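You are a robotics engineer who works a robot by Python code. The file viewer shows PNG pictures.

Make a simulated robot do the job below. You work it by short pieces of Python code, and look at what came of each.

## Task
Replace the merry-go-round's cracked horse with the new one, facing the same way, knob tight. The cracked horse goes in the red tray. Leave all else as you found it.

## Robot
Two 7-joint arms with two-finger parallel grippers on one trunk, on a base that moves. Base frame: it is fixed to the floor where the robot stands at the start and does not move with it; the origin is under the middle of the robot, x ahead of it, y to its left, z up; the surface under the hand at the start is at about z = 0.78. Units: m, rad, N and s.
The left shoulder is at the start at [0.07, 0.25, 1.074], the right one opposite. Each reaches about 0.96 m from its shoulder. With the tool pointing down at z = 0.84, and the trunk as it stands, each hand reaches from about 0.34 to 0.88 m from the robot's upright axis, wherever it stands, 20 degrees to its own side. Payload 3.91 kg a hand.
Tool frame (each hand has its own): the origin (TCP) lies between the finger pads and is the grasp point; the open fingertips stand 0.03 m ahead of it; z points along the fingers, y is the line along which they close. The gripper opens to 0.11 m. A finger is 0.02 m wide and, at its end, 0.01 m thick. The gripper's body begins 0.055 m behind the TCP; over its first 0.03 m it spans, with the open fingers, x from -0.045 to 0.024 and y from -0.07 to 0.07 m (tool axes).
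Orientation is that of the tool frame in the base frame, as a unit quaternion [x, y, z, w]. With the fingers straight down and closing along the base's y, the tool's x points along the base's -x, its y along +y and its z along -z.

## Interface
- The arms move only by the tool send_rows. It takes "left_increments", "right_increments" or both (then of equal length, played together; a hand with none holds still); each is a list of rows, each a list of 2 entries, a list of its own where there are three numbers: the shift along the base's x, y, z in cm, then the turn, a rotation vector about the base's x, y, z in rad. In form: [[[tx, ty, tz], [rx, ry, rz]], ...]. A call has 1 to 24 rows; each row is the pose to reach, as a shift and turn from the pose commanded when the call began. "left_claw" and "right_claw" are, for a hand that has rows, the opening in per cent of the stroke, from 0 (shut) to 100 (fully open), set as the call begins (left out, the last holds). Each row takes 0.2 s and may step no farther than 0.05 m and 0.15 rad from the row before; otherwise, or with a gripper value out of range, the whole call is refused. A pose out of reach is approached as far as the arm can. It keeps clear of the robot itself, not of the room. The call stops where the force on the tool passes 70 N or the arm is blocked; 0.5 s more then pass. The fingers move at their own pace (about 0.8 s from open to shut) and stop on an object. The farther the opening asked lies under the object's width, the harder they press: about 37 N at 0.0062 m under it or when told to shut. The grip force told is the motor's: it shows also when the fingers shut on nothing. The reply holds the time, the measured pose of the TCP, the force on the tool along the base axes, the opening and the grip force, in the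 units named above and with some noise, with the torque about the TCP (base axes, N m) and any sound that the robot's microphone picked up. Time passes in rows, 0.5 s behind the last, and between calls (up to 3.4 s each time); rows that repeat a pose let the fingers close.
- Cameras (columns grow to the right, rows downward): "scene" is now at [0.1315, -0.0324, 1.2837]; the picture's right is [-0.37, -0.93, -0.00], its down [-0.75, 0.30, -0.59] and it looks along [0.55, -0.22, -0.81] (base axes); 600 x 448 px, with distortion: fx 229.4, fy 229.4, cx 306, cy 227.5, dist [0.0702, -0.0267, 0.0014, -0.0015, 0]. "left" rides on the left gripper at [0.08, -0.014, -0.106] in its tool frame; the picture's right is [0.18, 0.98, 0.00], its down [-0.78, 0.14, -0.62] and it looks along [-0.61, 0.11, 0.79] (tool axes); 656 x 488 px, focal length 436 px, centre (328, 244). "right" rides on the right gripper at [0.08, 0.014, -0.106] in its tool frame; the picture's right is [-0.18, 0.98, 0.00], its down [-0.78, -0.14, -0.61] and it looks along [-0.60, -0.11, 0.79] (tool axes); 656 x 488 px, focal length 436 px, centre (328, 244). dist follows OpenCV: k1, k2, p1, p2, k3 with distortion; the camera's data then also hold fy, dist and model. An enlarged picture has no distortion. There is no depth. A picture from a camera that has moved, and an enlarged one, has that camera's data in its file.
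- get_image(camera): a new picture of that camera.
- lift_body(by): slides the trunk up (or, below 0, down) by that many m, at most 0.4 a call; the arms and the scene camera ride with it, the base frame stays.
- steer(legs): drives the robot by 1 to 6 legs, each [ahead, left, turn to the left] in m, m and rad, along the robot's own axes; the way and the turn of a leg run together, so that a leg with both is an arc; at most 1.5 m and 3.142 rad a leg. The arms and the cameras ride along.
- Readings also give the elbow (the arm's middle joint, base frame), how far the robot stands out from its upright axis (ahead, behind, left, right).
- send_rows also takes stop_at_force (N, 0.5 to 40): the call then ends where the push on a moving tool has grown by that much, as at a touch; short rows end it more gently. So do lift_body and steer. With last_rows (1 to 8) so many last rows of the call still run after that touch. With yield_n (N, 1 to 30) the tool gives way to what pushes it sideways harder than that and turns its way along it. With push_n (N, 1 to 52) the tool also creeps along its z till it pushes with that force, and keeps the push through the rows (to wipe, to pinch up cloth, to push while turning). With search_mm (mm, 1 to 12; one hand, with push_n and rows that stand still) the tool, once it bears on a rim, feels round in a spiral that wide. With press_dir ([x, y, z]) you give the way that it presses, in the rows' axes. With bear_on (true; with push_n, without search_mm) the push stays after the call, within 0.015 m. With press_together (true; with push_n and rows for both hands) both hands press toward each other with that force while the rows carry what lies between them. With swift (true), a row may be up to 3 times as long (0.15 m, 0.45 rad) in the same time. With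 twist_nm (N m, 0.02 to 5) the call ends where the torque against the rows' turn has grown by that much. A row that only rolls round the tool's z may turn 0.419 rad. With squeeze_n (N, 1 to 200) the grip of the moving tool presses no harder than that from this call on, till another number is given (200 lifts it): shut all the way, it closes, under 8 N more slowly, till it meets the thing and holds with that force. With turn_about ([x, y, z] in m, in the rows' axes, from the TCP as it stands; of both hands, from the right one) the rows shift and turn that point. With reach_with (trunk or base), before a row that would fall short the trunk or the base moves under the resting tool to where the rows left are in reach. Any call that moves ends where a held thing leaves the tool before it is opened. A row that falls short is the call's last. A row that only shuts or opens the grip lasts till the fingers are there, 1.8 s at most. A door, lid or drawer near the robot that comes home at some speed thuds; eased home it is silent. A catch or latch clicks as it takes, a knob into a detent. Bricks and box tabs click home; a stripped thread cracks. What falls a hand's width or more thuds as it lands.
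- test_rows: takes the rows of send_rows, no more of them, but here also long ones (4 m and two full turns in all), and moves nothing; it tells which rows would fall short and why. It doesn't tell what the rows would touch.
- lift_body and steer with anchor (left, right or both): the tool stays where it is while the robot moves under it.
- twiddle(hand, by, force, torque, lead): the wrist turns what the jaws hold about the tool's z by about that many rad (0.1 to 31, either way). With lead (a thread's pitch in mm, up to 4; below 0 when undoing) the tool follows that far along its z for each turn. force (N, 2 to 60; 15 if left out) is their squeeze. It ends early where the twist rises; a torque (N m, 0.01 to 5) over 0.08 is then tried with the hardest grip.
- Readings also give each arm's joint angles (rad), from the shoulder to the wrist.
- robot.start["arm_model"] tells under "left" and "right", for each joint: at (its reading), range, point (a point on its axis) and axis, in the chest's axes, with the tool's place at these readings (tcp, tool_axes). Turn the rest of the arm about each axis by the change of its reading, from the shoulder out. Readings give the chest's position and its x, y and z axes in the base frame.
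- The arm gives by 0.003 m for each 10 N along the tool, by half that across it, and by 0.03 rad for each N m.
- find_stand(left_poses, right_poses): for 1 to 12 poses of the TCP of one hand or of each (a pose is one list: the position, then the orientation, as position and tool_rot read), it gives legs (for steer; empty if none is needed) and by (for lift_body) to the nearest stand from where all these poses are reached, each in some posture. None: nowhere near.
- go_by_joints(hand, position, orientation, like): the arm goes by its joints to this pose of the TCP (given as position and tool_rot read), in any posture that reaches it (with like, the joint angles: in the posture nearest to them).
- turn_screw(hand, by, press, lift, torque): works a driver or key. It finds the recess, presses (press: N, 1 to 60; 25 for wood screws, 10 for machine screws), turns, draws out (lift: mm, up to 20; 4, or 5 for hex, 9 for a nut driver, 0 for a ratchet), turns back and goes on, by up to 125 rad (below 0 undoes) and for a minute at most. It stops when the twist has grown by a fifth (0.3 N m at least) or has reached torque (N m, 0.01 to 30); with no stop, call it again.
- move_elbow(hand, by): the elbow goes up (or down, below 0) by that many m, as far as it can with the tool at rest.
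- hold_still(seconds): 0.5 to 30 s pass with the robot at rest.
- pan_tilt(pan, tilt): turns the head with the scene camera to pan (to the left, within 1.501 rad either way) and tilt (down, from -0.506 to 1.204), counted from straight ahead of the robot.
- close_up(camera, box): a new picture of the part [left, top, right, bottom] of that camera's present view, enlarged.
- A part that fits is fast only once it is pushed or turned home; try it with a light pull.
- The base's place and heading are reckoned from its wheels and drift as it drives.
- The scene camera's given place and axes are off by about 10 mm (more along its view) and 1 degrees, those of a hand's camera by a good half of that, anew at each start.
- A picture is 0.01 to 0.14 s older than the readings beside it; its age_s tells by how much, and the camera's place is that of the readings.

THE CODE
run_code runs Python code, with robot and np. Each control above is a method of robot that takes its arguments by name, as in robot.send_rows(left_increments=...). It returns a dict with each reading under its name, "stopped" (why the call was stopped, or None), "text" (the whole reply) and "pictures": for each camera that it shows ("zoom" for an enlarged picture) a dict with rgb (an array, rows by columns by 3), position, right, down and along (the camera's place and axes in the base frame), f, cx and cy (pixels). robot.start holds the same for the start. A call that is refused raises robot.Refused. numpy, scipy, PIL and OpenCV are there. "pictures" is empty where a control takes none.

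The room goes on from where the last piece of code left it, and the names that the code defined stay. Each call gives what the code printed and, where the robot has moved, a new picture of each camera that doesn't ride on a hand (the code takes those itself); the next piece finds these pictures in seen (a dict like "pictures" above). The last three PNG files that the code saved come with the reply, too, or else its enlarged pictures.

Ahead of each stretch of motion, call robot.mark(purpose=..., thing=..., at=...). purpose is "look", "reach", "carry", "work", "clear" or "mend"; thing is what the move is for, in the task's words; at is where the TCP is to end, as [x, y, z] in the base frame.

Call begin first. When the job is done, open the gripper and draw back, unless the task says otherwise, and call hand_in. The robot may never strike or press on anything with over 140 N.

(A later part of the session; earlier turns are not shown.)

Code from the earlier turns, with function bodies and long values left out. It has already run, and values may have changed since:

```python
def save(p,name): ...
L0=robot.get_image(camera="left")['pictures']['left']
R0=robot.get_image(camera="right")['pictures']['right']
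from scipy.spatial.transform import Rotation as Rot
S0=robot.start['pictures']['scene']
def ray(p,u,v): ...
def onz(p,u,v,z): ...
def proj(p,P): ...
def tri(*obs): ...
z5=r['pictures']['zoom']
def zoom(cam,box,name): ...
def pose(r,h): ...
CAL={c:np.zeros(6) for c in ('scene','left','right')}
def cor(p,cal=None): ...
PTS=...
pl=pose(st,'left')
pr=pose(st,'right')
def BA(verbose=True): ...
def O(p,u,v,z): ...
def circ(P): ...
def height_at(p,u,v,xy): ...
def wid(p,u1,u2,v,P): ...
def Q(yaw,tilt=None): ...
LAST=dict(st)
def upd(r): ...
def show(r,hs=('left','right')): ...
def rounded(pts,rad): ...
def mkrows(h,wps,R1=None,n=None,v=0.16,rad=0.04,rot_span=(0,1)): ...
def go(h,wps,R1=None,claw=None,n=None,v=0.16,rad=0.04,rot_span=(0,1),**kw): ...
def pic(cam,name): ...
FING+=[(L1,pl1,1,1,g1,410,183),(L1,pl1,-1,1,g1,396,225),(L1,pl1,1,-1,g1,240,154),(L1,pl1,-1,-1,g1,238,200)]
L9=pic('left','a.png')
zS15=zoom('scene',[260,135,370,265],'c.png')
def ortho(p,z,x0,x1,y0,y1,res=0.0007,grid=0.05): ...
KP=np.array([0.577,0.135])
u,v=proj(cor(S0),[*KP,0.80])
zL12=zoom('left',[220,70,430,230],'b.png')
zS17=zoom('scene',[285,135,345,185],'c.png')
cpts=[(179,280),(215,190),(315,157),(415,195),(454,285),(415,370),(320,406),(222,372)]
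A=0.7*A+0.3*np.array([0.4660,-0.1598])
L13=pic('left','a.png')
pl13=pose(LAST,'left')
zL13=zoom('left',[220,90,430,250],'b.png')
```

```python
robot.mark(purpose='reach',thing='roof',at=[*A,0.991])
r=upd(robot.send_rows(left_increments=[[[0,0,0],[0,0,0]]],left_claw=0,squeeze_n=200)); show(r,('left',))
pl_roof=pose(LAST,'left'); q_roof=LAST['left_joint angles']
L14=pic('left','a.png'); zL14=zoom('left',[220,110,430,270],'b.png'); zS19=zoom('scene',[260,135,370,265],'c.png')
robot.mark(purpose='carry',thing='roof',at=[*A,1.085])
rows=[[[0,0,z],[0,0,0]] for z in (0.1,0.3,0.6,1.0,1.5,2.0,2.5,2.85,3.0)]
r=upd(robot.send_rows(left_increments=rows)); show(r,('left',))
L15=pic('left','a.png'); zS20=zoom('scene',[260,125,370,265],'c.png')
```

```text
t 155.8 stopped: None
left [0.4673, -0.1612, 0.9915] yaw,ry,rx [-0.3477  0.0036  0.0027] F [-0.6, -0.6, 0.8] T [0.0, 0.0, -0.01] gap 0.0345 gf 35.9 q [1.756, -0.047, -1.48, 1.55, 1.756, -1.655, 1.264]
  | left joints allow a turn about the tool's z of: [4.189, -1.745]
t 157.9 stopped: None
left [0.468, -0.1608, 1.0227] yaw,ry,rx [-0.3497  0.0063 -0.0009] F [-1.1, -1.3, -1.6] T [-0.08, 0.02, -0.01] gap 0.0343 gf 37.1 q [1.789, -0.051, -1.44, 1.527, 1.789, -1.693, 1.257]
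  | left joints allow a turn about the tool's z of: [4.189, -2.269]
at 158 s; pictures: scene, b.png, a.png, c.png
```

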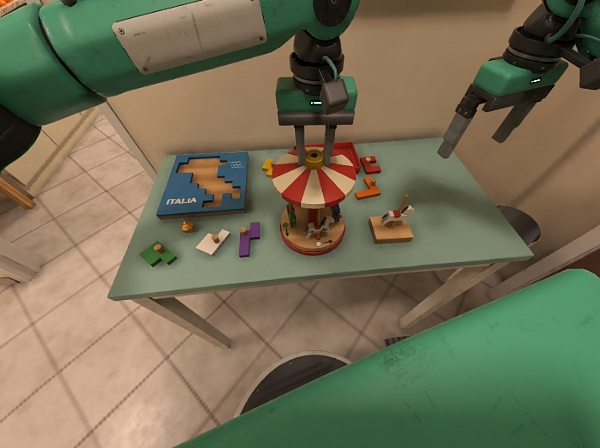

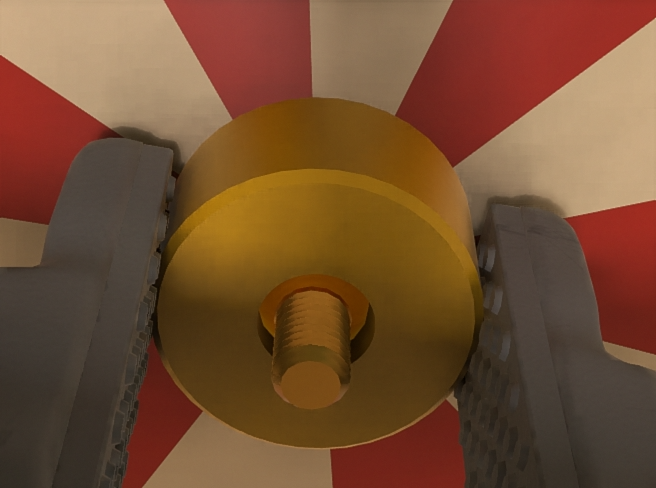

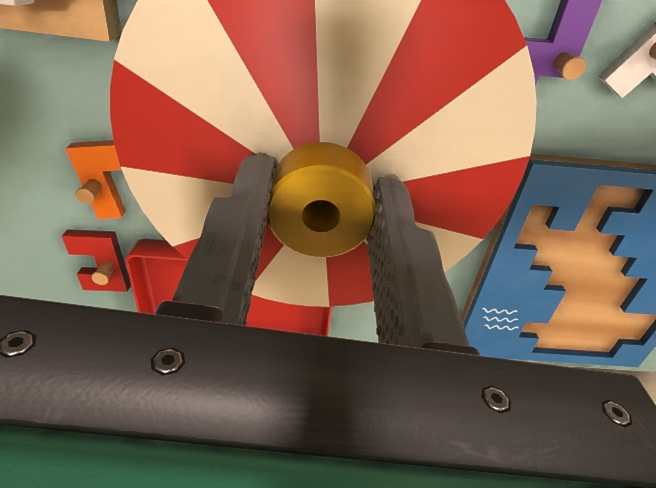

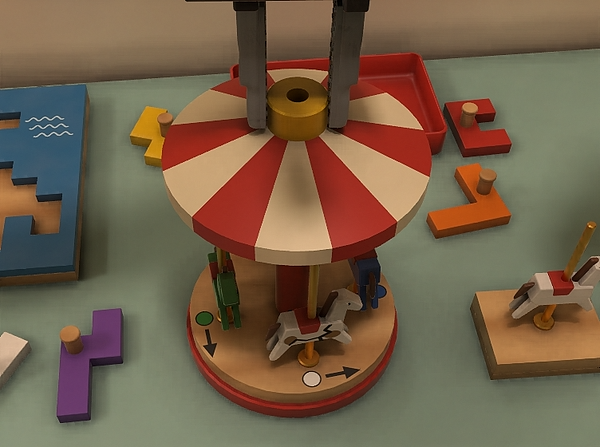

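```python
def campose(h,p,R,ref=None):
    ref=ref or {'left':(L0,pl),'right':(R0,pr)}[h]
    c=cor(ref[0]); t0,R0_=ref[1]; D=R*R0_.inv(); q=dict(c)
    q['position']=np.array(p)+D.apply(c['position']-t0)
    for k in('right','down','along'): q[k]=D.apply(c[k])
    return q
for cand in ([0.53,0.09,1.09],[0.50,0.09,1.09],[0.47,0.09,1.09],[0.47,0.11,1.09]):
    c=campose('left',cand,Q(-0.35)); print(cand,proj(c,[0.413,-0.152,0.811]),proj(c,[0.413,-0.152,0.9]))
p,_=pose(LAST,'left')
PARK=np.array([0.50,0.10,1.095])
rows=mkrows('left',[[p[0],p[1],1.10],PARK],Q(-0.35),n=22,rad=0.025); print(robot.test_rows(left_increments=rows)['text'])
robot.mark(purpose='carry',thing='roof',at=list(PARK))
r=upd(robot.send_rows(left_increments=rows)); show(r)
L16=pic('left','a.png'); zS21=zoom('scene',[265,160,365,260],'b.png'); zS22=zoom('scene',[290,190,345,252],'c.png')
```

```text
[0.53, 0.09, 1.09] [-43.419  -85.5763] [-156.4569  -84.5479]
[0.5, 0.09, 1.09] [-16.0636 -35.4248] [-113.3633  -20.3782]
[0.47, 0.09, 1.09] [8.4096 9.4428] [-76.0008  35.2573]
[0.47, 0.11, 1.09] [-14.7801  14.1427] [-104.5846   40.9842]
every row is in reach
t 162.6 stopped: None
left [0.499, 0.102, 1.0948] yaw,ry,rx [-0.3477 -0.0016 -0.0023] F [-0.8, 0.2, -1.6] T [-0.03, 0.0, 0.02] gap 0.0343 gf 36.3 q [1.932, 0.569, -1.445, 1.843, 1.953, -1.782, 0.986]
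right [0.3845, -0.4306, 1.0366] yaw,ry,rx [-0.     0.002  0.002] F [0.6, 0.4, -0.3] T [0.02, -0.02, 0.02] gap 0.1098 gf 0.0 q [1.173, 1.463, -0.667, 2.183, -1.297, 2.005, -2.379]
  | left joints allow a turn about the tool's z of: [4.014, -2.618]
at 163 s; pictures: scene, a.png, b.png, c.png
```

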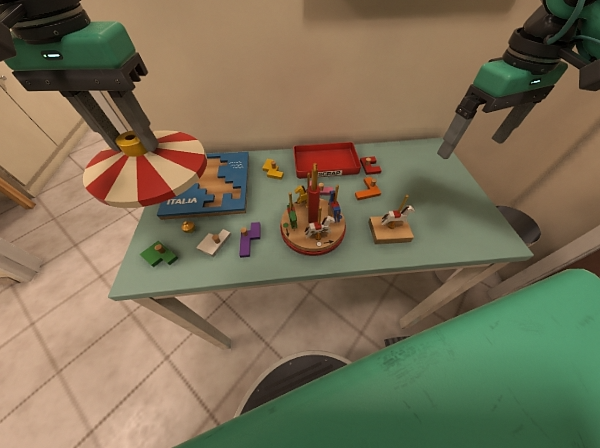

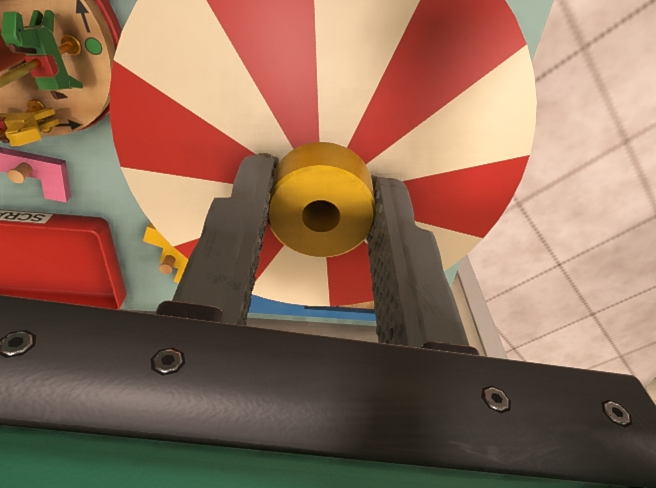

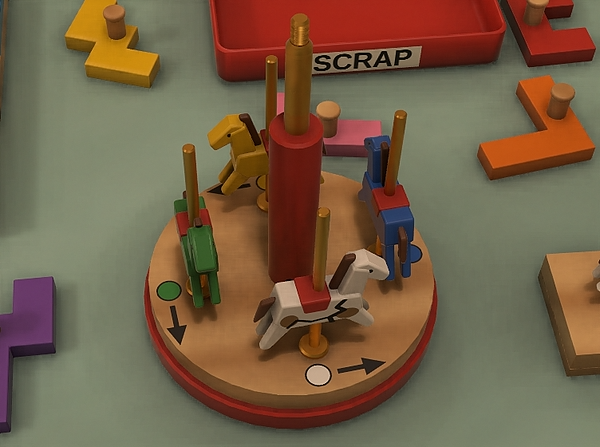

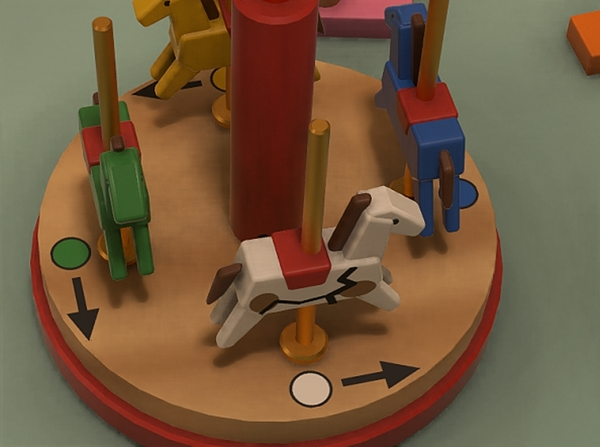

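```python
zd=0.811
tops={n:O(zS21,u,v,0.922) for n,(u,v) in dict(w=(324,212),g=(189,148),y=(271.5,59),b=(401,114)).items()}
print(tops, np.mean(list(tops.values()),0))
print('flange',O(zS22,303,341,zd+0.003),'top',O(zS22,319,126,0.922))
a0,a1=O(zS22,342,382,zd),O(zS22,420,369,zd); print('arrow',np.arctan2(*(a1-a0)[[1,0]]))
a0,a1=O(zS22,243,241,0.866),O(zS22,303,228,0.866); print('body',np.arctan2(*(a1-a0)[[1,0]]))
d=tops['b']-tops['g']; print('g->b',np.arctan2(d[1],d[0])); d=tops['y']-tops['w']; print('w->y',np.arctan2(d[1],d[0]))
print('shoulder',height_at(zS21,296,129,[0.4675,-0.160]))
a0,a1=O(z5,500,117,0.855),O(z5,268,89,0.855); print('new body',np.arctan2(*(a1-a0)[[1,0]]))
R1p=pic('right','a.png')
for yaw in (-0.14,0.6,1.43):
    p,R=pose(LAST,'right')
    rows=[[list((np.array(t)-p)*100),list((Q(yaw)*R.inv()).as_rotvec())] for t in ([0.413,-0.152,1.0],[0.413,-0.152,0.925],[0.413,-0.152,1.0],[0.36,-0.25,1.08],[0.68,-0.30,1.08],[0.68,-0.30,0.9],[0.389,-0.34,0.98],[0.389,-0.34,0.91])]
    print(yaw,robot.test_rows(right_increments=rows)['text'])
zH=zoom('scene',[0,0,220,210],'b.png')
zH2=zoom('scene',[420,0,600,170],'c.png')
```

```text
{'w': array([ 0.4167, -0.1534,  0.922 ]), 'g': array([ 0.4752, -0.1094,  0.922 ]), 'y': array([ 0.5188, -0.1675,  0.922 ]), 'b': array([ 0.4604, -0.2117,  0.922 ])} [ 0.4678 -0.1605  0.922 ]
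flange [ 0.4161 -0.1526  0.814 ] top [ 0.417  -0.1532  0.922 ]
arrow -1.7410499685352678
body -1.6702338142569202
g->b -1.7150252403629784
w->y -0.13669888381487993
shoulder [ 0.4674 -0.1602  0.9237]
new body -1.8604857935997008
-0.14 every row is in reach
0.6 right hand would fall short: row 5, 6 (row 5: joint 6, 7 at its end (1 is at the shoulder); short by 0.035 m and 0.0 rad; another posture of the arm reaches the last pose; with reach_with the robot looks for a place from which the rows are in reach)
1.43 right hand would fall short: row 2, 4, 5, 6, 7, 8 (row 2: joint 6, 7 at its end (1 is at the shoulder); short by 0.038 m and 0.0 rad; another posture of the arm reaches the last pose; with reach_with the robot looks for a place from which the rows are in reach)
at 163 s; pictures: scene, a.png, b.png, c.png
```

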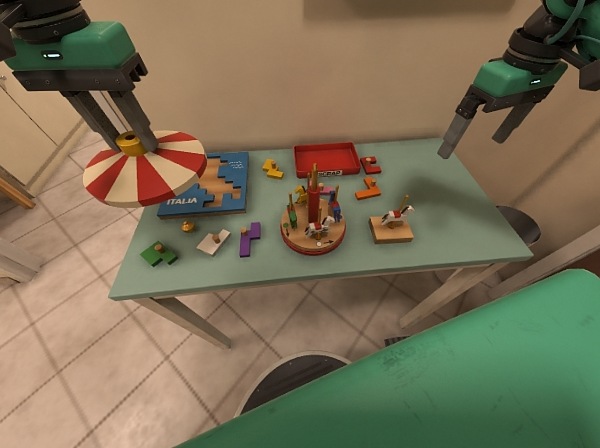

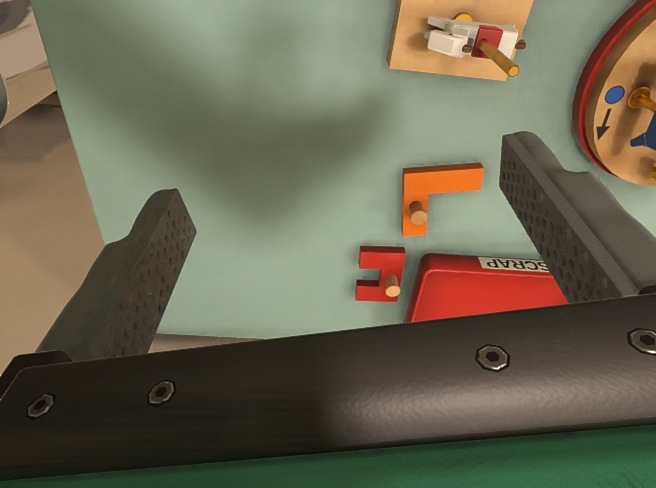

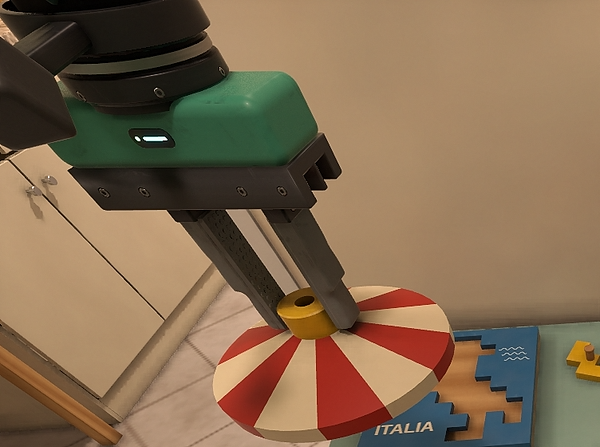

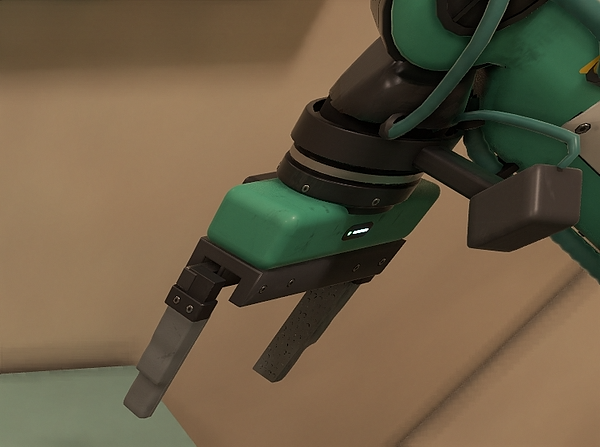

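```python
W=np.array([0.4165,-0.1530]); YR=-0.14
robot.mark(purpose='reach',thing='cracked horse',at=[*W,0.924])
r=go('right',[[W[0],W[1],1.02],[*W,0.968]],Q(YR),claw=25,rad=0.05,n=15)
R2=pic('right','a.png'); pr2=pose(LAST,'right'); gr2=LAST['right_finger_gap']
zR2=zoom('right',[200,0,470,200],'b.png')
zS23=zoom('scene',[285,180,355,252],'c.png')
```

```text
t 166.6 stopped: None
right [0.4165, -0.1523, 0.9696] yaw,ry,rx [-0.1361  0.0021 -0.0019] F [-0.2, 0.6, -0.5] T [0.04, -0.04, -0.02] gap 0.0276 gf 0.0 q [1.641, 0.771, -1.368, 2.257, -1.374, 1.731, -1.499]
  | right joints allow a turn about the tool's z of: [4.538, -1.396]
at 167 s; pictures: scene, a.png, b.png, c.png
```

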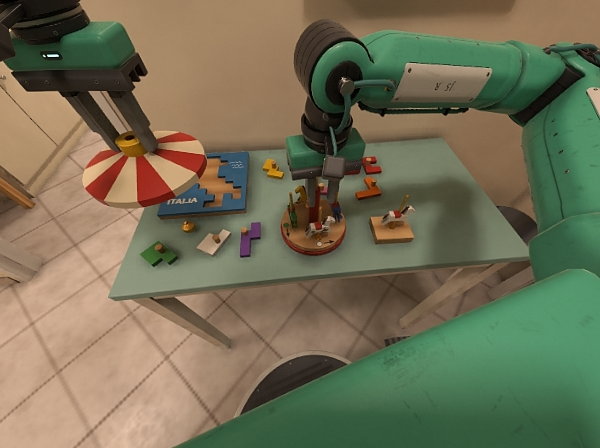

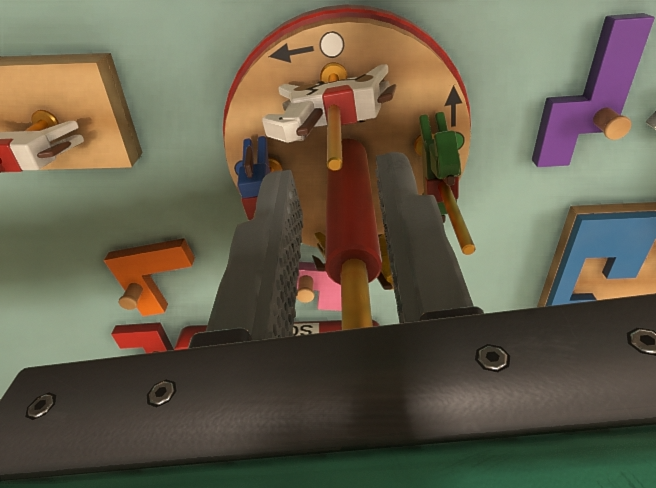

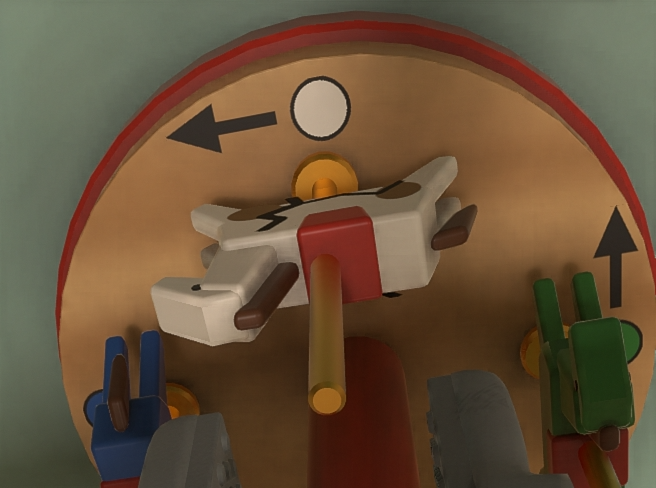

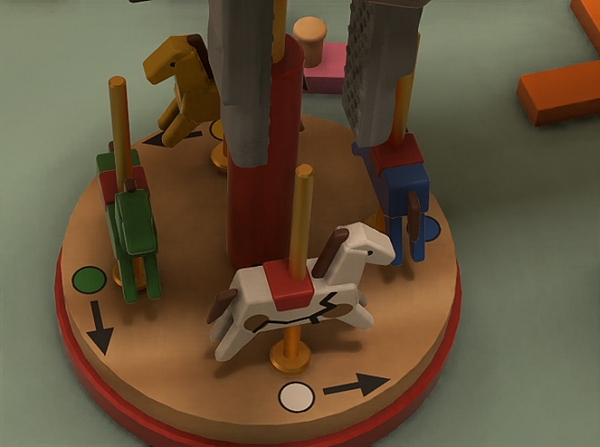

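```python
CAL_old={k:v.copy() for k,v in CAL.items()}
FING+=[(zR2,pr2,1,1,gr2,428,378),(zR2,pr2,1,-1,gr2,222,413),(zS23,pr2,1,1,gr2,267,164),(zS23,pr2,1,-1,gr2,357,147)]
PTS['wtop']=[(zR2,327.5,400),(zS23,304,170),(zS22,319,126)]
PTS['wdot']=[(zR2,320.5,108),(zS23,296,397),(zS22,311,389)]
PTS['warr']=[(zR2,166,137),(zS23,390,379),(zS22,420,369)]
PTS['garr']=[(zR2,617,204),(zS23,106,356),(zS22,90,341)]
PTS['gtop']=[(R2,469,249),(zS23,117,80),(zS22,103,22)]
PTS['ppeg']=[(R2,618,127),(L9,533,85),(zS15,54,326),(L13,595,78)]
PTS['opeg'].append((R2,127,303)); PTS['blk'].append((R2,131,167)); PTS['blk2'].append((R2,96,61))
PTS['o1'].append((R2,191,265)); PTS['o3'].append((R2,104,262))
X=BA()
print('top',O(zR2,327.5,400,X['wtop'][2]),'flange',O(zR2,324.5,189,X['wdot'][2]+0.003))
print('mane',tri((cor(zR2),247,320),(cor(zS23),341,233)),'head top',tri((cor(zR2),205,310),(cor(zS23),366,231)))
```

```text
scene [-0.0142 -0.0026  0.0161 -0.0183 -0.012  -0.011 ] [0.0013 0.0021 0.0011 0.0044 0.0024 0.0016]
left [ 0.0031  0.0002  0.005   0.0108 -0.0014 -0.0063] [0.0005 0.0008 0.0008 0.0035 0.0026 0.0018]
right [-0.0011 -0.0001  0.005   0.0072 -0.0051  0.001 ] [0.0006 0.0009 0.0008 0.0045 0.003  0.0019]
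w,tz [0.009 0.03 ] cost 26.691619063562968 250
fing [-0.2 -0.2 -1.5 -0.3 -0.3  0.   0.1  0.4 -0.1  0.1  0.  -1.5  0.1 -0.8 -1.  -0.3 -0.8 -0.3  0.   0.3 -0.1  1.4  0.1 -1.1  0.6 -1.7  0.2 -0.3 -0.  -0.4 -0.9
 -0.8 -0.5  0.5 -0.7  0.5  2.3  1.1  1.3  0.7 -1.8  0.6  1.3 -0.3  0.4 -0.1 -0.3  0.2]
newtop [ 0.3893 -0.3404  0.9115] [0.0005 0.0005 0.001 ] [0.0005, 0.0001, 0.0003, 0.0001]
opeg [ 0.5427 -0.3794  0.8083] [0.0012 0.001  0.0016] [0.0005, 0.0002, 0.0003]
rpeg [ 0.6313 -0.4112  0.8086] [0.0016 0.0012 0.0022] [0.0004, 0.0007, 0.0008]
o1 [ 0.5354 -0.319   0.7889] [0.0013 0.001  0.0017] [0.0003, 0.0006, 0.0008]
o2 [ 0.5144 -0.3164  0.7874] [0.0016 0.001  0.0022] [0.0002, 0.0002]
o3 [ 0.5078 -0.3875  0.7883] [0.0013 0.001  0.0017] [0.0005, 0.0007, 0.0012]
o4 [ 0.5768 -0.3939  0.7887] [0.0021 0.0011 0.0026] [0.0001, 0.0001]
o5 [ 0.5795 -0.3713  0.7886] [0.0021 0.0011 0.0026] [0.0, 0.0]
r1 [ 0.601  -0.3926  0.7861] [0.0023 0.0012 0.0027] [0.0001, 0.0001]
r2 [ 0.5902 -0.4391  0.7871] [0.0024 0.0013 0.0029] [0.0, 0.0]
r3 [ 0.6565 -0.4527  0.7895] [0.003  0.0015 0.0032] [0.0002, 0.0002]
r4 [ 0.6678 -0.4073  0.7884] [0.0028 0.0013 0.003 ] [0.0, 0.0]
blk [ 0.4344 -0.3066  0.8006] [0.0008 0.0008 0.0012] [0.0001, 0.0002, 0.0002, 0.0001]
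ypeg [ 0.7259 -0.1301  0.8043] [0.0021 0.0012 0.003 ] [0.001, 0.0014, 0.0008]
pz1 [ 0.8167 -0.0691  0.797 ] [0.003  0.0011 0.0031] [0.0014, 0.0004, 0.001]
pz2 [0.8683 0.1426 0.8015] [0.0054 0.0021 0.0054] [0.0008, 0.0008]
pz3 [0.6351 0.2046 0.8001] [0.0014 0.0016 0.0028] [0.0005, 0.0005]
tab [0.9176 0.1857 0.7751] [0.0069 0.003  0.0064] [0.0019, 0.0019]
bluedot [ 0.4493 -0.2264  0.8105] [0.0011 0.001  0.0018] [0.0002, 0.0002]
ball [ 0.4693 -0.1596  1.0039] [0.0008 0.0006 0.0016] [0.0001, 0.0002, 0.0001]
blk2 [ 0.3674 -0.2872  0.7995] [0.0008 0.0015 0.0027] [0.0003, 0.0002, 0.0004]
blk3 [ 0.3429 -0.3752  0.7981] [0.001  0.002  0.0027] [0.0003, 0.0003]
rf1 [ 0.4909 -0.0805  0.9353] [0.0011 0.0005 0.0022] [0.0001, 0.0001]
rf2 [ 0.4123 -0.2183  0.9357] [0.0006 0.0008 0.0016] [0.0001, 0.0, 0.0002]
rf3 [ 0.4487 -0.2393  0.9362] [0.0009 0.0012 0.0019] [0.0006, 0.0007, 0.0004]
rf4 [ 0.4936 -0.241   0.9327] [0.0012 0.0013 0.0021] [0.0003, 0.0002, 0.0003]
rf5 [ 0.5294 -0.2184  0.9337] [0.0018 0.0013 0.0026] [0.0005, 0.0003, 0.0004]
rf6 [ 0.5265 -0.1016  0.936 ] [0.0016 0.0005 0.0026] [0.0003, 0.0003]
wtop [ 0.4176 -0.1536  0.9207] [0.0016 0.0007 0.003 ] [0.0, 0.0, 0.0]
wdot [ 0.4006 -0.1492  0.8088] [0.0011 0.0007 0.003 ] [0.0001, 0.0001, 0.0001]
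warr [ 0.3954 -0.1859  0.8083] [0.0011 0.001  0.0032] [0.0001, 0.0002, 0.0002]
garr [ 0.4436 -0.0872  0.8095] [0.0014 0.0006 0.003 ] [0.0003, 0.0003, 0.0001]
gtop [ 0.4756 -0.1097  0.9207] [0.0022 0.0004 0.0026] [0.0007, 0.0004, 0.0003]
ppeg [0.5025 0.007  0.8091] [0.0014 0.0012 0.0026] [0.0003, 0.0005, 0.0004, 0.0005]
top [ 0.4176 -0.1536  0.9207] flange [ 0.4175 -0.1536  0.8118]
mane (array([ 0.4153, -0.1685,  0.8836]), [0.0, 0.0]) head top (array([ 0.4084, -0.1738,  0.8906]), [0.0002, 0.0002])
at 167 s; pictures: none, as the robot has not moved
```

```python
W=np.array([0.4173,-0.1536])
robot.mark(purpose='reach',thing='cracked horse',at=[*W,0.922])
r=go('right',[[*W,0.9215]],Q(YR),claw=16,n=6)
R3=pic('right','a.png'); pr3=pose(LAST,'right')
zR3=zoom('right',[190,40,490,264],'b.png')
zS24=zoom('scene',[285,180,355,252],'c.png')
print(proj(cor(zR3),X['wtop']),proj(cor(zR3),pr3[0]),proj(cor(zR3),pr3[0]+pr3[1].apply([0,0,0.1095])))
```

```text
t 168.1 stopped: None
right [0.417, -0.1529, 0.9204] yaw,ry,rx [-0.1442  0.0001 -0.002 ] F [0.3, 0.9, 0.0] T [0.02, 0.01, -0.01] gap 0.0175 gf 0.0 q [1.552, 0.782, -1.426, 2.285, -1.501, 1.682, -1.492]
  | right joints allow a turn about the tool's z of: [4.538, -1.396]
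[324.2036 435.3911] [327.6929 429.5148] [319.8274 140.0729]
at 168 s; pictures: scene, a.png, b.png, c.png
```

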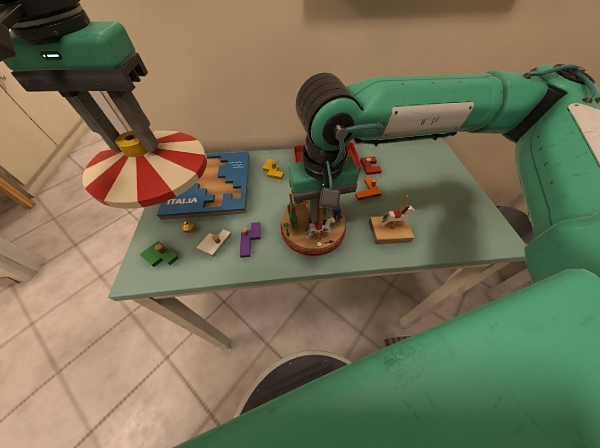

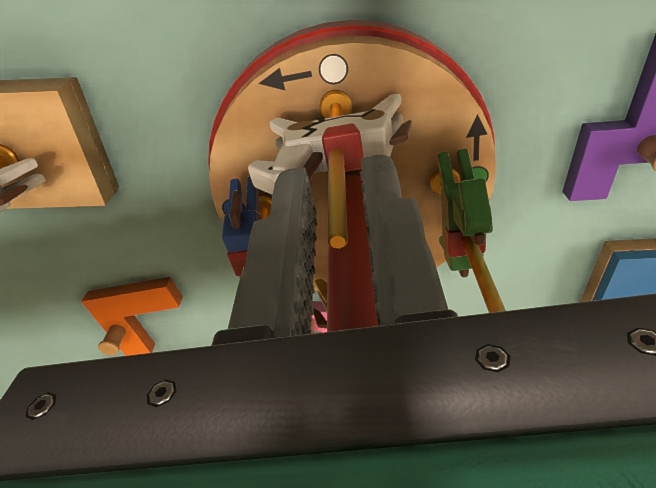

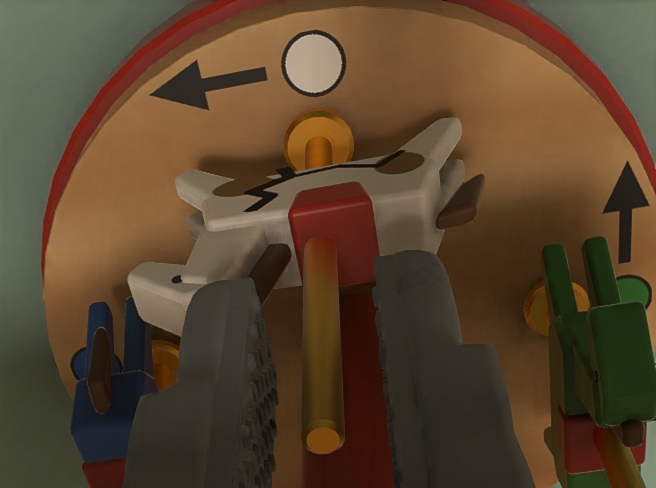

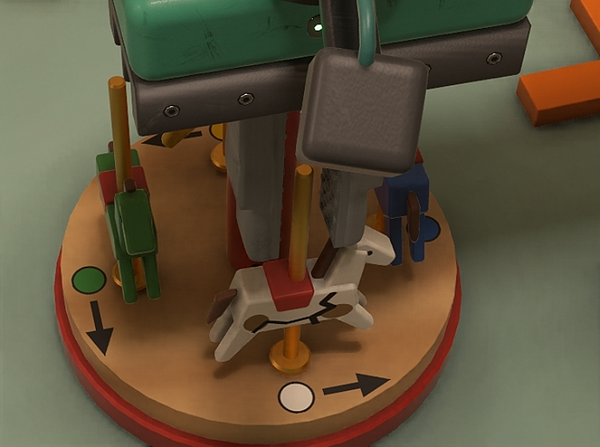

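```python
r=upd(robot.send_rows(right_increments=[[[0.03,-0.06,0.03],[0,0,0]]],right_claw=0)); show(r,('right',))
pr4=pose(LAST,'right')
R4=pic('right','a.png'); zR4=zoom('right',[190,40,490,264],'a.png'); zS25=zoom('scene',[285,180,355,252],'c.png')
robot.mark(purpose='work',thing='cracked horse',at=[*W,0.95])
rows=[[[0,0,z],[0,0,0]] for z in (0.08,0.25,0.5,0.8,1.15,1.5,1.9,2.3,2.6,2.7)]
r=upd(robot.send_rows(right_increments=rows,stop_at_force=4)); show(r,('right',))
pr5=pose(LAST,'right')
R5=pic('right','b.png'); zR5=zoom('right',[190,40,490,264],'b.png'); zS26=zoom('scene',[285,190,355,262],'c.png')
```

```text
t 168.7 stopped: None
right [0.4167, -0.1547, 0.922] yaw,ry,rx [-0.1462 -0.004  -0.0003] F [0.6, 0.1, 0.1] T [0.0, -0.01, 0.01] gap 0.0049 gf 37.1 q [1.55, 0.787, -1.422, 2.285, -1.501, 1.679, -1.496]
  | right joints allow a turn about the tool's z of: [4.538, -1.396]
t 171.2 stopped: None
right [0.4167, -0.1555, 0.948] yaw,ry,rx [-0.1462 -0.002  -0.0001] F [0.5, -1.2, -0.5] T [0.02, 0.01, 0.0] gap 0.0049 gf 36.6 q [1.592, 0.782, -1.384, 2.272, -1.435, 1.714, -1.496]
  | right joints allow a turn about the tool's z of: [4.538, -1.396]
at 171 s; pictures: scene, a.png, b.png, c.png
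```

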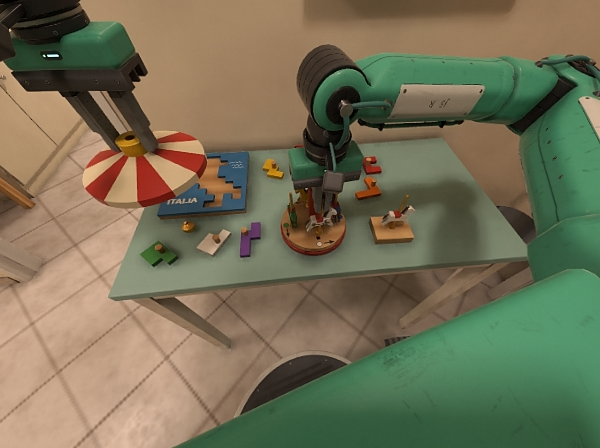

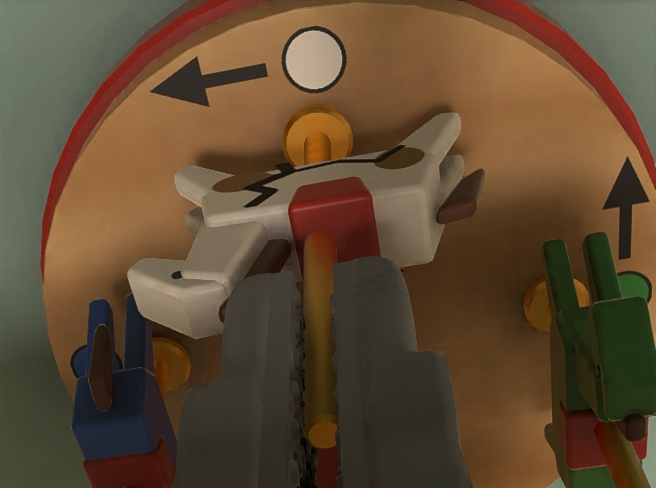

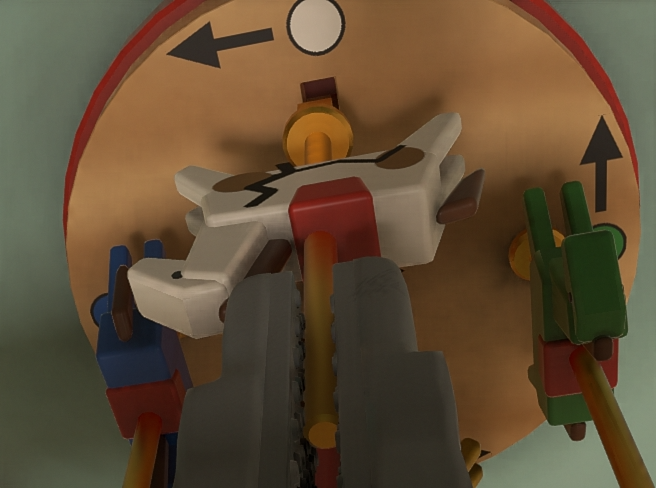

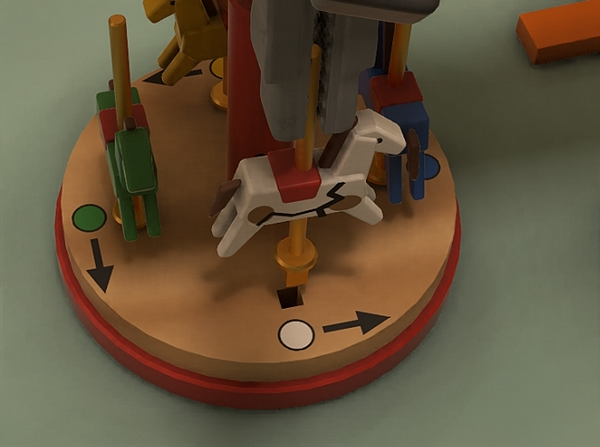

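```python
zR5b=zoom('right',[290,55,380,122],'a.png'); zS27=zoom('scene',[304,223,334,246],'b.png')
p,R=pose(LAST,'right')
TC=np.array([0.697,-0.296])
def laypose(head,tilt,toward_cam=True,adv=0.058,L=0.128):
    u=np.array([np.cos(head),np.sin(head),0])
    yaw=head-np.pi if toward_cam else head
    ax=np.cross([0,0,-1],u)
    R=Rot.from_rotvec(ax*tilt)*Q(yaw); tip=np.r_[TC,0.789]+adv*u
    return tip-L*R.apply([0,0,1]),R
for nm,a in dict(b=(1.31,1.08,True),b2=(1.15,1.08,True),b3=(1.5,1.08,True),a=(0.75,0.88,False),a2=(1.1,0.9,False)).items():
    t,Rt=laypose(*a)
    rv=(Rt*R.inv()).as_rotvec()
    rows=[[list((np.array(q)-p)*100),list(rv*w)] for q,w in (([0.41,-0.17,1.04],0),([0.46,-0.27,1.06],0.15),([0.6,-0.33,1.02],0.6),(t+[0,0,0.06],1),(t,1))]
    print(nm,t,np.linalg.norm(rv),'cam',campose('right',t,Rt)['position'],'wrist',t+Rt.apply([0,0,-0.19]),robot.test_rows(right_increments=rows)['text'])
```

```text
b [ 0.6828 -0.349   0.8493] 1.9274999842472729 cam [ 0.6791 -0.4043  0.9641] wrist [ 0.6396 -0.5109  0.9389] every row is in reach
b2 [ 0.6746 -0.3461  0.8493] 2.0537671633469263 cam [ 0.6621 -0.4001  0.9641] wrist [ 0.6061 -0.4991  0.9389] every row is in reach
b3 [ 0.6931 -0.3508  0.8493] 1.7821819158616006 cam [ 0.6999 -0.4058  0.9641] wrist [ 0.6813 -0.5179  0.9389] every row is in reach
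a [ 0.6673 -0.3237  0.8706] 1.2332751321885262 cam [ 0.5672 -0.4024  0.8773] wrist [ 0.5601 -0.4235  0.9916] right hand would fall short: row 4, 5 (row 4: joint 7 at its end (1 is at the shoulder); short by 0.048 m and 0.227 rad; another posture of the arm reaches the last pose; with reach_with the robot looks for a place from which the rows are in reach)
a2 [ 0.6778 -0.3337  0.8686] 1.5002451264744034 cam [ 0.6107 -0.442   0.8728] wrist [ 0.6103 -0.4663  0.9867] right hand would fall short: row 4, 5 (row 4: joint 7 at its end (1 is at the shoulder); short by 0.12 m and 0.611 rad; another posture of the arm reaches the last pose; with reach_with the robot looks for a place from which the rows are in reach)
at 171 s; pictures: scene, a.png, b.png
```

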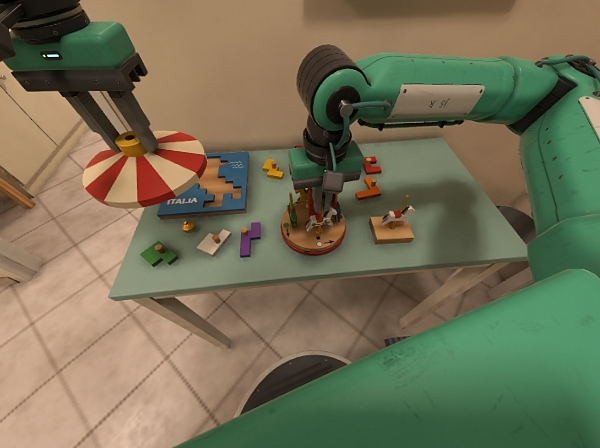

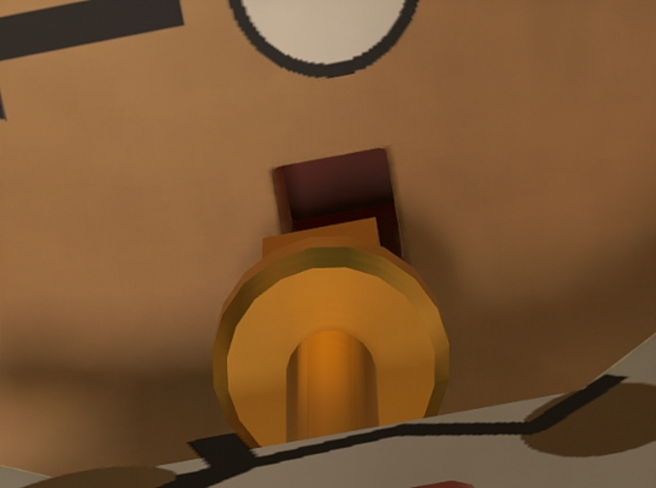

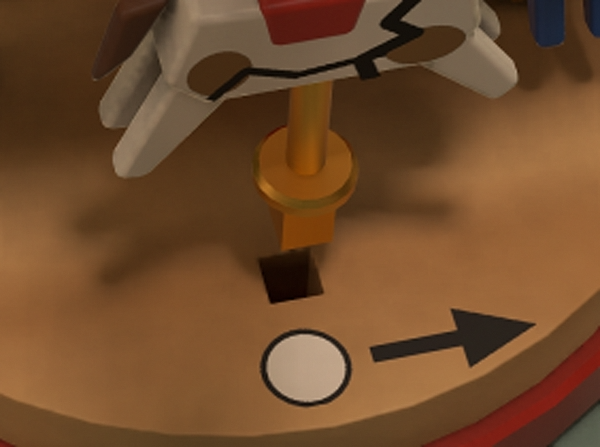

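```python
ZD=0.809
H=[O(zS27,u,v,ZD) for u,v in [(258.5,257),(312,248),(324,293.5),(270,304)]]; print(np.array(H),np.mean(H,0),[np.linalg.norm(H[i]-H[i-1]) for i in range(4)])
h0,h1=O(zR5b,273.5,168,ZD),O(zR5b,386,147,ZD); print(h0,h1,np.linalg.norm(h0-h1),np.arctan2(*(h0-h1)[[1,0]]))
print('peg bottom',height_at(zS27,307,245.5,[0.4167-0.004,-0.155]),'flange top',height_at(zS27,306,163,[0.4167,-0.1555]))
tL,RL=laypose(1.2,1.1,True,adv=0.06,L=0.13)
wps=[[0.412,-0.16,1.06],[0.46,-0.30,1.07],[tL[0]-0.02,tL[1],1.0],tL+[0,0,0.03]]
rows=mkrows('right',wps,RL,n=24,rad=[0.05,0.1,0.08],rot_span=(0.0,1))
def retime(h,wps,R1,n,rad,rot_span):
    # position on a cosine profile, turn on its own near-even profile
    rows=mkrows(h,wps,None,n=n,rad=rad); _,R0_=pose(LAST,h); rv=(R1*R0_.inv()).as_rotvec()
    t=(np.arange(n)+0.5)/n; a,b=rot_span
    w=np.clip(np.minimum((t-a),(b-t))/0.12,0,1); w=np.cumsum(w)/w.sum()
    return [[r_[0],[float(x) for x in rv*k]] for r_,k in zip(rows,w)]
rows=retime('right',wps,RL,24,[0.05,0.1,0.08],(0.27,1.0))
p,R=pose(LAST,'right'); prev=None
for t,rv in rows:
    q=p+np.array(t)/100; Rq=Rot.from_rotvec(rv)*R; tip=q+Rq.apply([0,0,0.13])
    print(q,'tip',tip,'d mast %.3f'%np.linalg.norm(tip[:2]-A),'rot %.2f'%np.linalg.norm(rv))
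print(robot.test_rows(right_increments=rows)['text'])
```

```text
[[ 0.4221 -0.1501  0.809 ]
 [ 0.4207 -0.1587  0.809 ]
 [ 0.4121 -0.1572  0.809 ]
 [ 0.4133 -0.1485  0.809 ]] [ 0.417  -0.1536  0.809 ] [np.float64(0.008945757713780497), np.float64(0.00870928479413388), np.float64(0.008703644051550281), np.float64(0.008773474908861146)]
[ 0.4121 -0.1567  0.809 ] [ 0.4133 -0.1484  0.809 ] 0.008465668146929502 -1.7184788369392296
peg bottom [ 0.4132 -0.154   0.8229] flange top [ 0.4171 -0.1547  0.8397]
[ 0.4166 -0.1556  0.9504] tip [ 0.4169 -0.1556  0.8204] d mast 0.051 rot 0.00
[ 0.4163 -0.1559  0.9574] tip [ 0.4166 -0.1559  0.8274] d mast 0.051 rot 0.00
[ 0.4158 -0.1563  0.9689] tip [ 0.4161 -0.1564  0.8389] d mast 0.052 rot 0.00
[ 0.4152 -0.157   0.9849] tip [ 0.4154 -0.157   0.8549] d mast 0.052 rot 0.00
[ 0.4143 -0.1578  1.0048] tip [ 0.4146 -0.1578  0.8748] d mast 0.053 rot 0.00
[ 0.414  -0.1607  1.0284] tip [ 0.4143 -0.1607  0.8984] d mast 0.054 rot 0.00
[ 0.4174 -0.1742  1.0511] tip [ 0.4176 -0.1741  0.9211] d mast 0.052 rot 0.00
[ 0.4258 -0.2001  1.0625] tip [ 0.4241 -0.1967  0.9326] d mast 0.057 rot 0.05
[ 0.4362 -0.2306  1.065 ] tip [ 0.4312 -0.2202  0.9356] d mast 0.070 rot 0.15
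[ 0.4516 -0.2609  1.0652] tip [ 0.4427 -0.2402  0.9372] d mast 0.084 rot 0.29
[ 0.4753 -0.2866  1.061 ] tip [ 0.4637 -0.2554  0.9353] d mast 0.095 rot 0.42
[ 0.5047 -0.3056  1.053 ] tip [ 0.4917 -0.2639  0.9306] d mast 0.107 rot 0.56
[ 0.5367 -0.3182  1.0426] tip [ 0.5237 -0.2662  0.9242] d mast 0.120 rot 0.70
[ 0.569  -0.3266  1.0312] tip [ 0.5573 -0.2647  0.9175] d mast 0.138 rot 0.84
[ 0.6    -0.3341  1.019 ] tip [ 0.5907 -0.2628  0.9108] d mast 0.160 rot 0.98
[ 0.6266 -0.3403  1.0019] tip [ 0.621  -0.2604  0.8995] d mast 0.183 rot 1.11
[ 0.6466 -0.3446  0.9802] tip [ 0.6459 -0.257   0.8841] d mast 0.203 rot 1.25
[ 0.6596 -0.347   0.9566] tip [ 0.6648 -0.2527  0.8672] d mast 0.218 rot 1.39
[ 0.667  -0.3479  0.9341] tip [ 0.679  -0.2483  0.8514] d mast 0.229 rot 1.53
[ 0.6708 -0.3481  0.9144] tip [ 0.6905 -0.2443  0.8386] d mast 0.238 rot 1.67
[ 0.6734 -0.3481  0.8987] tip [ 0.7014 -0.2415  0.8296] d mast 0.247 rot 1.81
[ 0.6752 -0.3481  0.8872] tip [ 0.7109 -0.2403  0.8239] d mast 0.256 rot 1.93
[ 0.6764 -0.3481  0.8803] tip [ 0.7168 -0.2401  0.8202] d mast 0.261 rot 2.00
[ 0.6768 -0.3481  0.878 ] tip [ 0.7187 -0.2401  0.819 ] d mast 0.263 rot 2.02
every row is in reach
at 171 s; pictures: scene
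```

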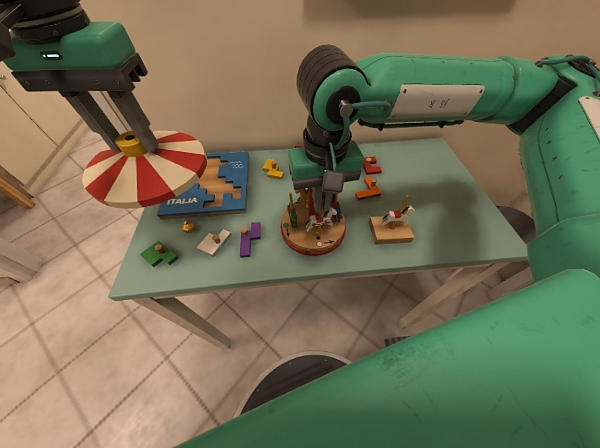

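```python
HOLE=np.mean(H,0)
tL,RL=laypose(1.2,1.1,True,adv=0.06,L=0.126)
wps=[[0.411,-0.158,1.065],[0.44,-0.31,1.07],[tL[0]-0.02,tL[1],1.0],tL+[0,0,0.02]]
rows=retime('right',wps,RL,24,[0.05,0.1,0.08],(0.27,1.0))
print(robot.test_rows(right_increments=rows)['text'])
robot.mark(purpose='carry',thing='cracked horse',at=list(tL))
r=upd(robot.send_rows(right_increments=rows)); show(r)
R6=pic('right','a.png'); zS28=zoom('scene',[280,115,390,197],'b.png')
```

```text
every row is in reach
t 177.0 stopped: None
left [0.501, 0.1021, 1.0947] yaw,ry,rx [-0.3477 -0.0016 -0.0023] F [-0.6, 0.3, -0.9] T [0.02, -0.02, 0.01] gap 0.0343 gf 36.7 q [1.939, 0.571, -1.452, 1.847, 1.958, -1.778, 0.986]
right [0.6786, -0.3442, 0.8657] yaw,ry,rx [-1.7458 -0.3274  1.0723] F [0.1, 0.5, -0.4] T [0.0, 0.0, -0.01] gap 0.0049 gf 37.4 q [1.159, 1.093, -1.285, 1.426, -0.689, 0.909, -1.328]
  | right joints allow a turn about the tool's z of: [4.887, -1.745]
at 177 s; pictures: scene, a.png, b.png
```

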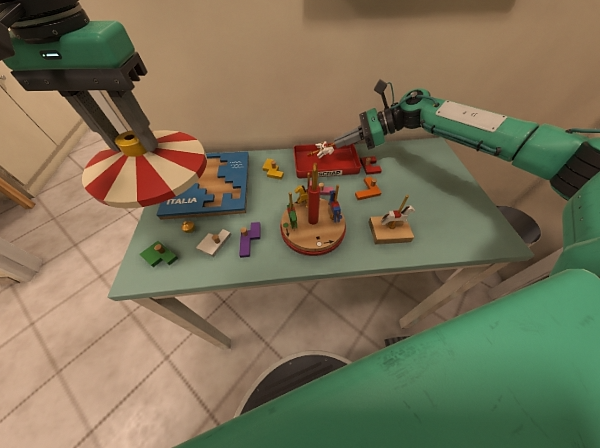

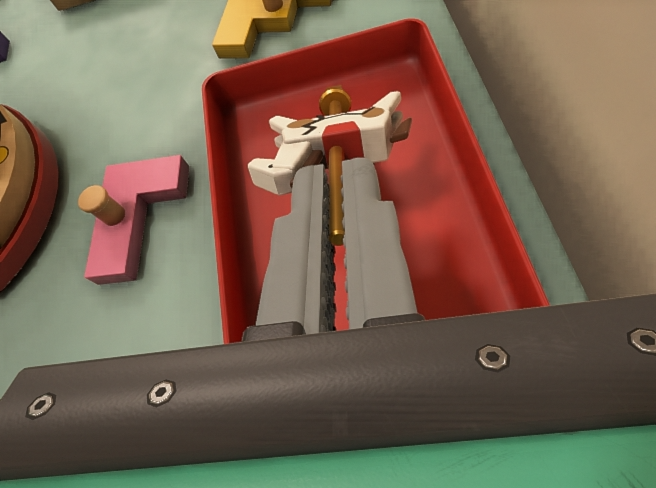

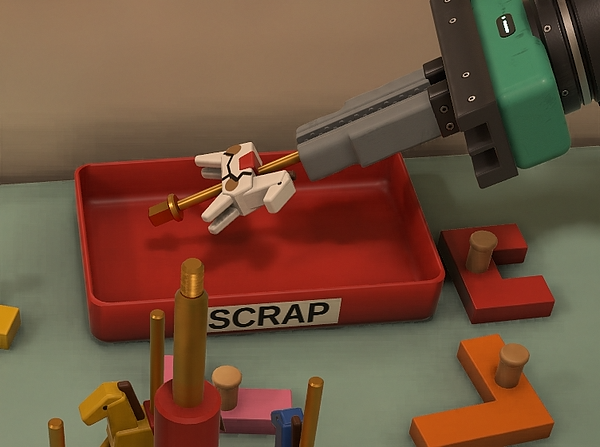

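```python
tL2,RL2=laypose(1.2,1.16,True,adv=0.06,L=0.126)
tL2=tL2+[0.002,0,-0.002]
robot.mark(purpose='carry',thing='cracked horse',at=list(tL2))
r=go('right',[tL2],RL2,n=7,stop_at_force=2.5)
zS29=zoom('scene',[280,115,390,197],'a.png')
robot.mark(purpose='clear',thing='cracked horse',at=list(tL2))
r=upd(robot.send_rows(right_increments=[[[0,0,0],[0,0,0]]],right_claw=22)); show(r,('right',))
R7=pic('right','b.png'); zS30=zoom('scene',[280,115,390,197],'c.png')
```

```text
t 179.0 stopped: None
right [0.6781, -0.3477, 0.8385] yaw,ry,rx [-1.7261 -0.3394  1.1322] F [-0.5, 0.0, -0.2] T [-0.03, -0.02, -0.01] gap 0.0049 gf 37.0 q [1.068, 1.072, -1.239, 1.379, -0.609, 0.908, -1.45]
  | right joints allow a turn about the tool's z of: [5.061, -1.745]
t 180.4 stopped: None
right [0.6774, -0.3468, 0.8384] yaw,ry,rx [-1.7187 -0.3421  1.1364] F [0.7, 0.1, -0.1] T [0.02, 0.01, 0.0] gap 0.0239 gf 0.2 q [1.065, 1.07, -1.236, 1.379, -0.609, 0.902, -1.457]
  | right joints allow a turn about the tool's z of: [5.061, -1.745]
at 180 s; pictures: scene, a.png, b.png, c.png
```

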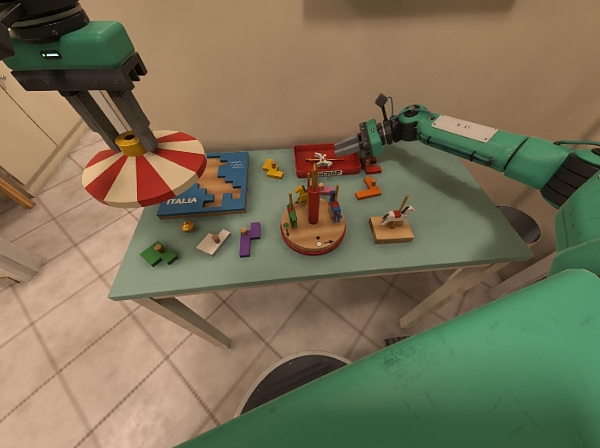

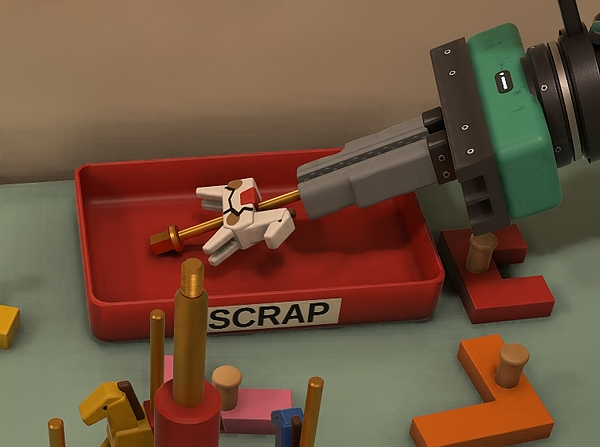

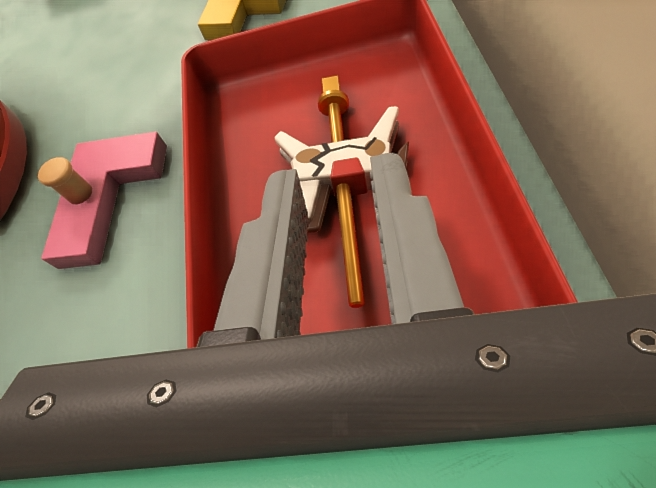

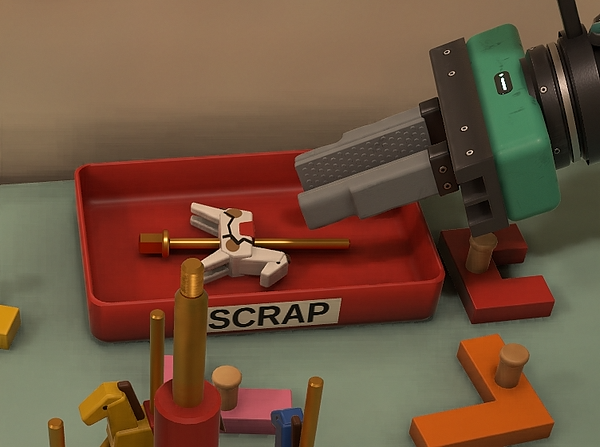

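```python
N=np.array([0.3893,-0.3404]); YN=-0.274
wps=[[0.665,-0.36,0.97],[*N,1.03],[*N,0.96]]
rows=retime('right',wps,Q(YN),22,[0.1,0.06],(0.03,0.92))
print(robot.test_rows(right_increments=rows)['text'])
robot.mark(purpose='reach',thing='new horse',at=[*N,0.912])
r=upd(robot.send_rows(right_increments=rows)); show(r,('right',))
R8=pic('right','a.png'); pr8=pose(LAST,'right')
zR8=zoom('right',[200,0,470,200],'b.png')
zS31=zoom('scene',[350,175,440,255],'c.png')
```

```text
every row is in reach
t 185.0 stopped: None
right [0.3915, -0.3408, 0.9604] yaw,ry,rx [-0.277  -0.004  -0.0006] F [-0.1, -0.1, -0.5] T [-0.01, 0.01, -0.01] gap 0.0239 gf 0.0 q [1.532, 1.351, -1.267, 2.342, -1.396, 1.763, -1.859]
  | right joints allow a turn about the tool's z of: [4.887, -1.047]
at 185 s; pictures: scene, a.png, b.png, c.png
```

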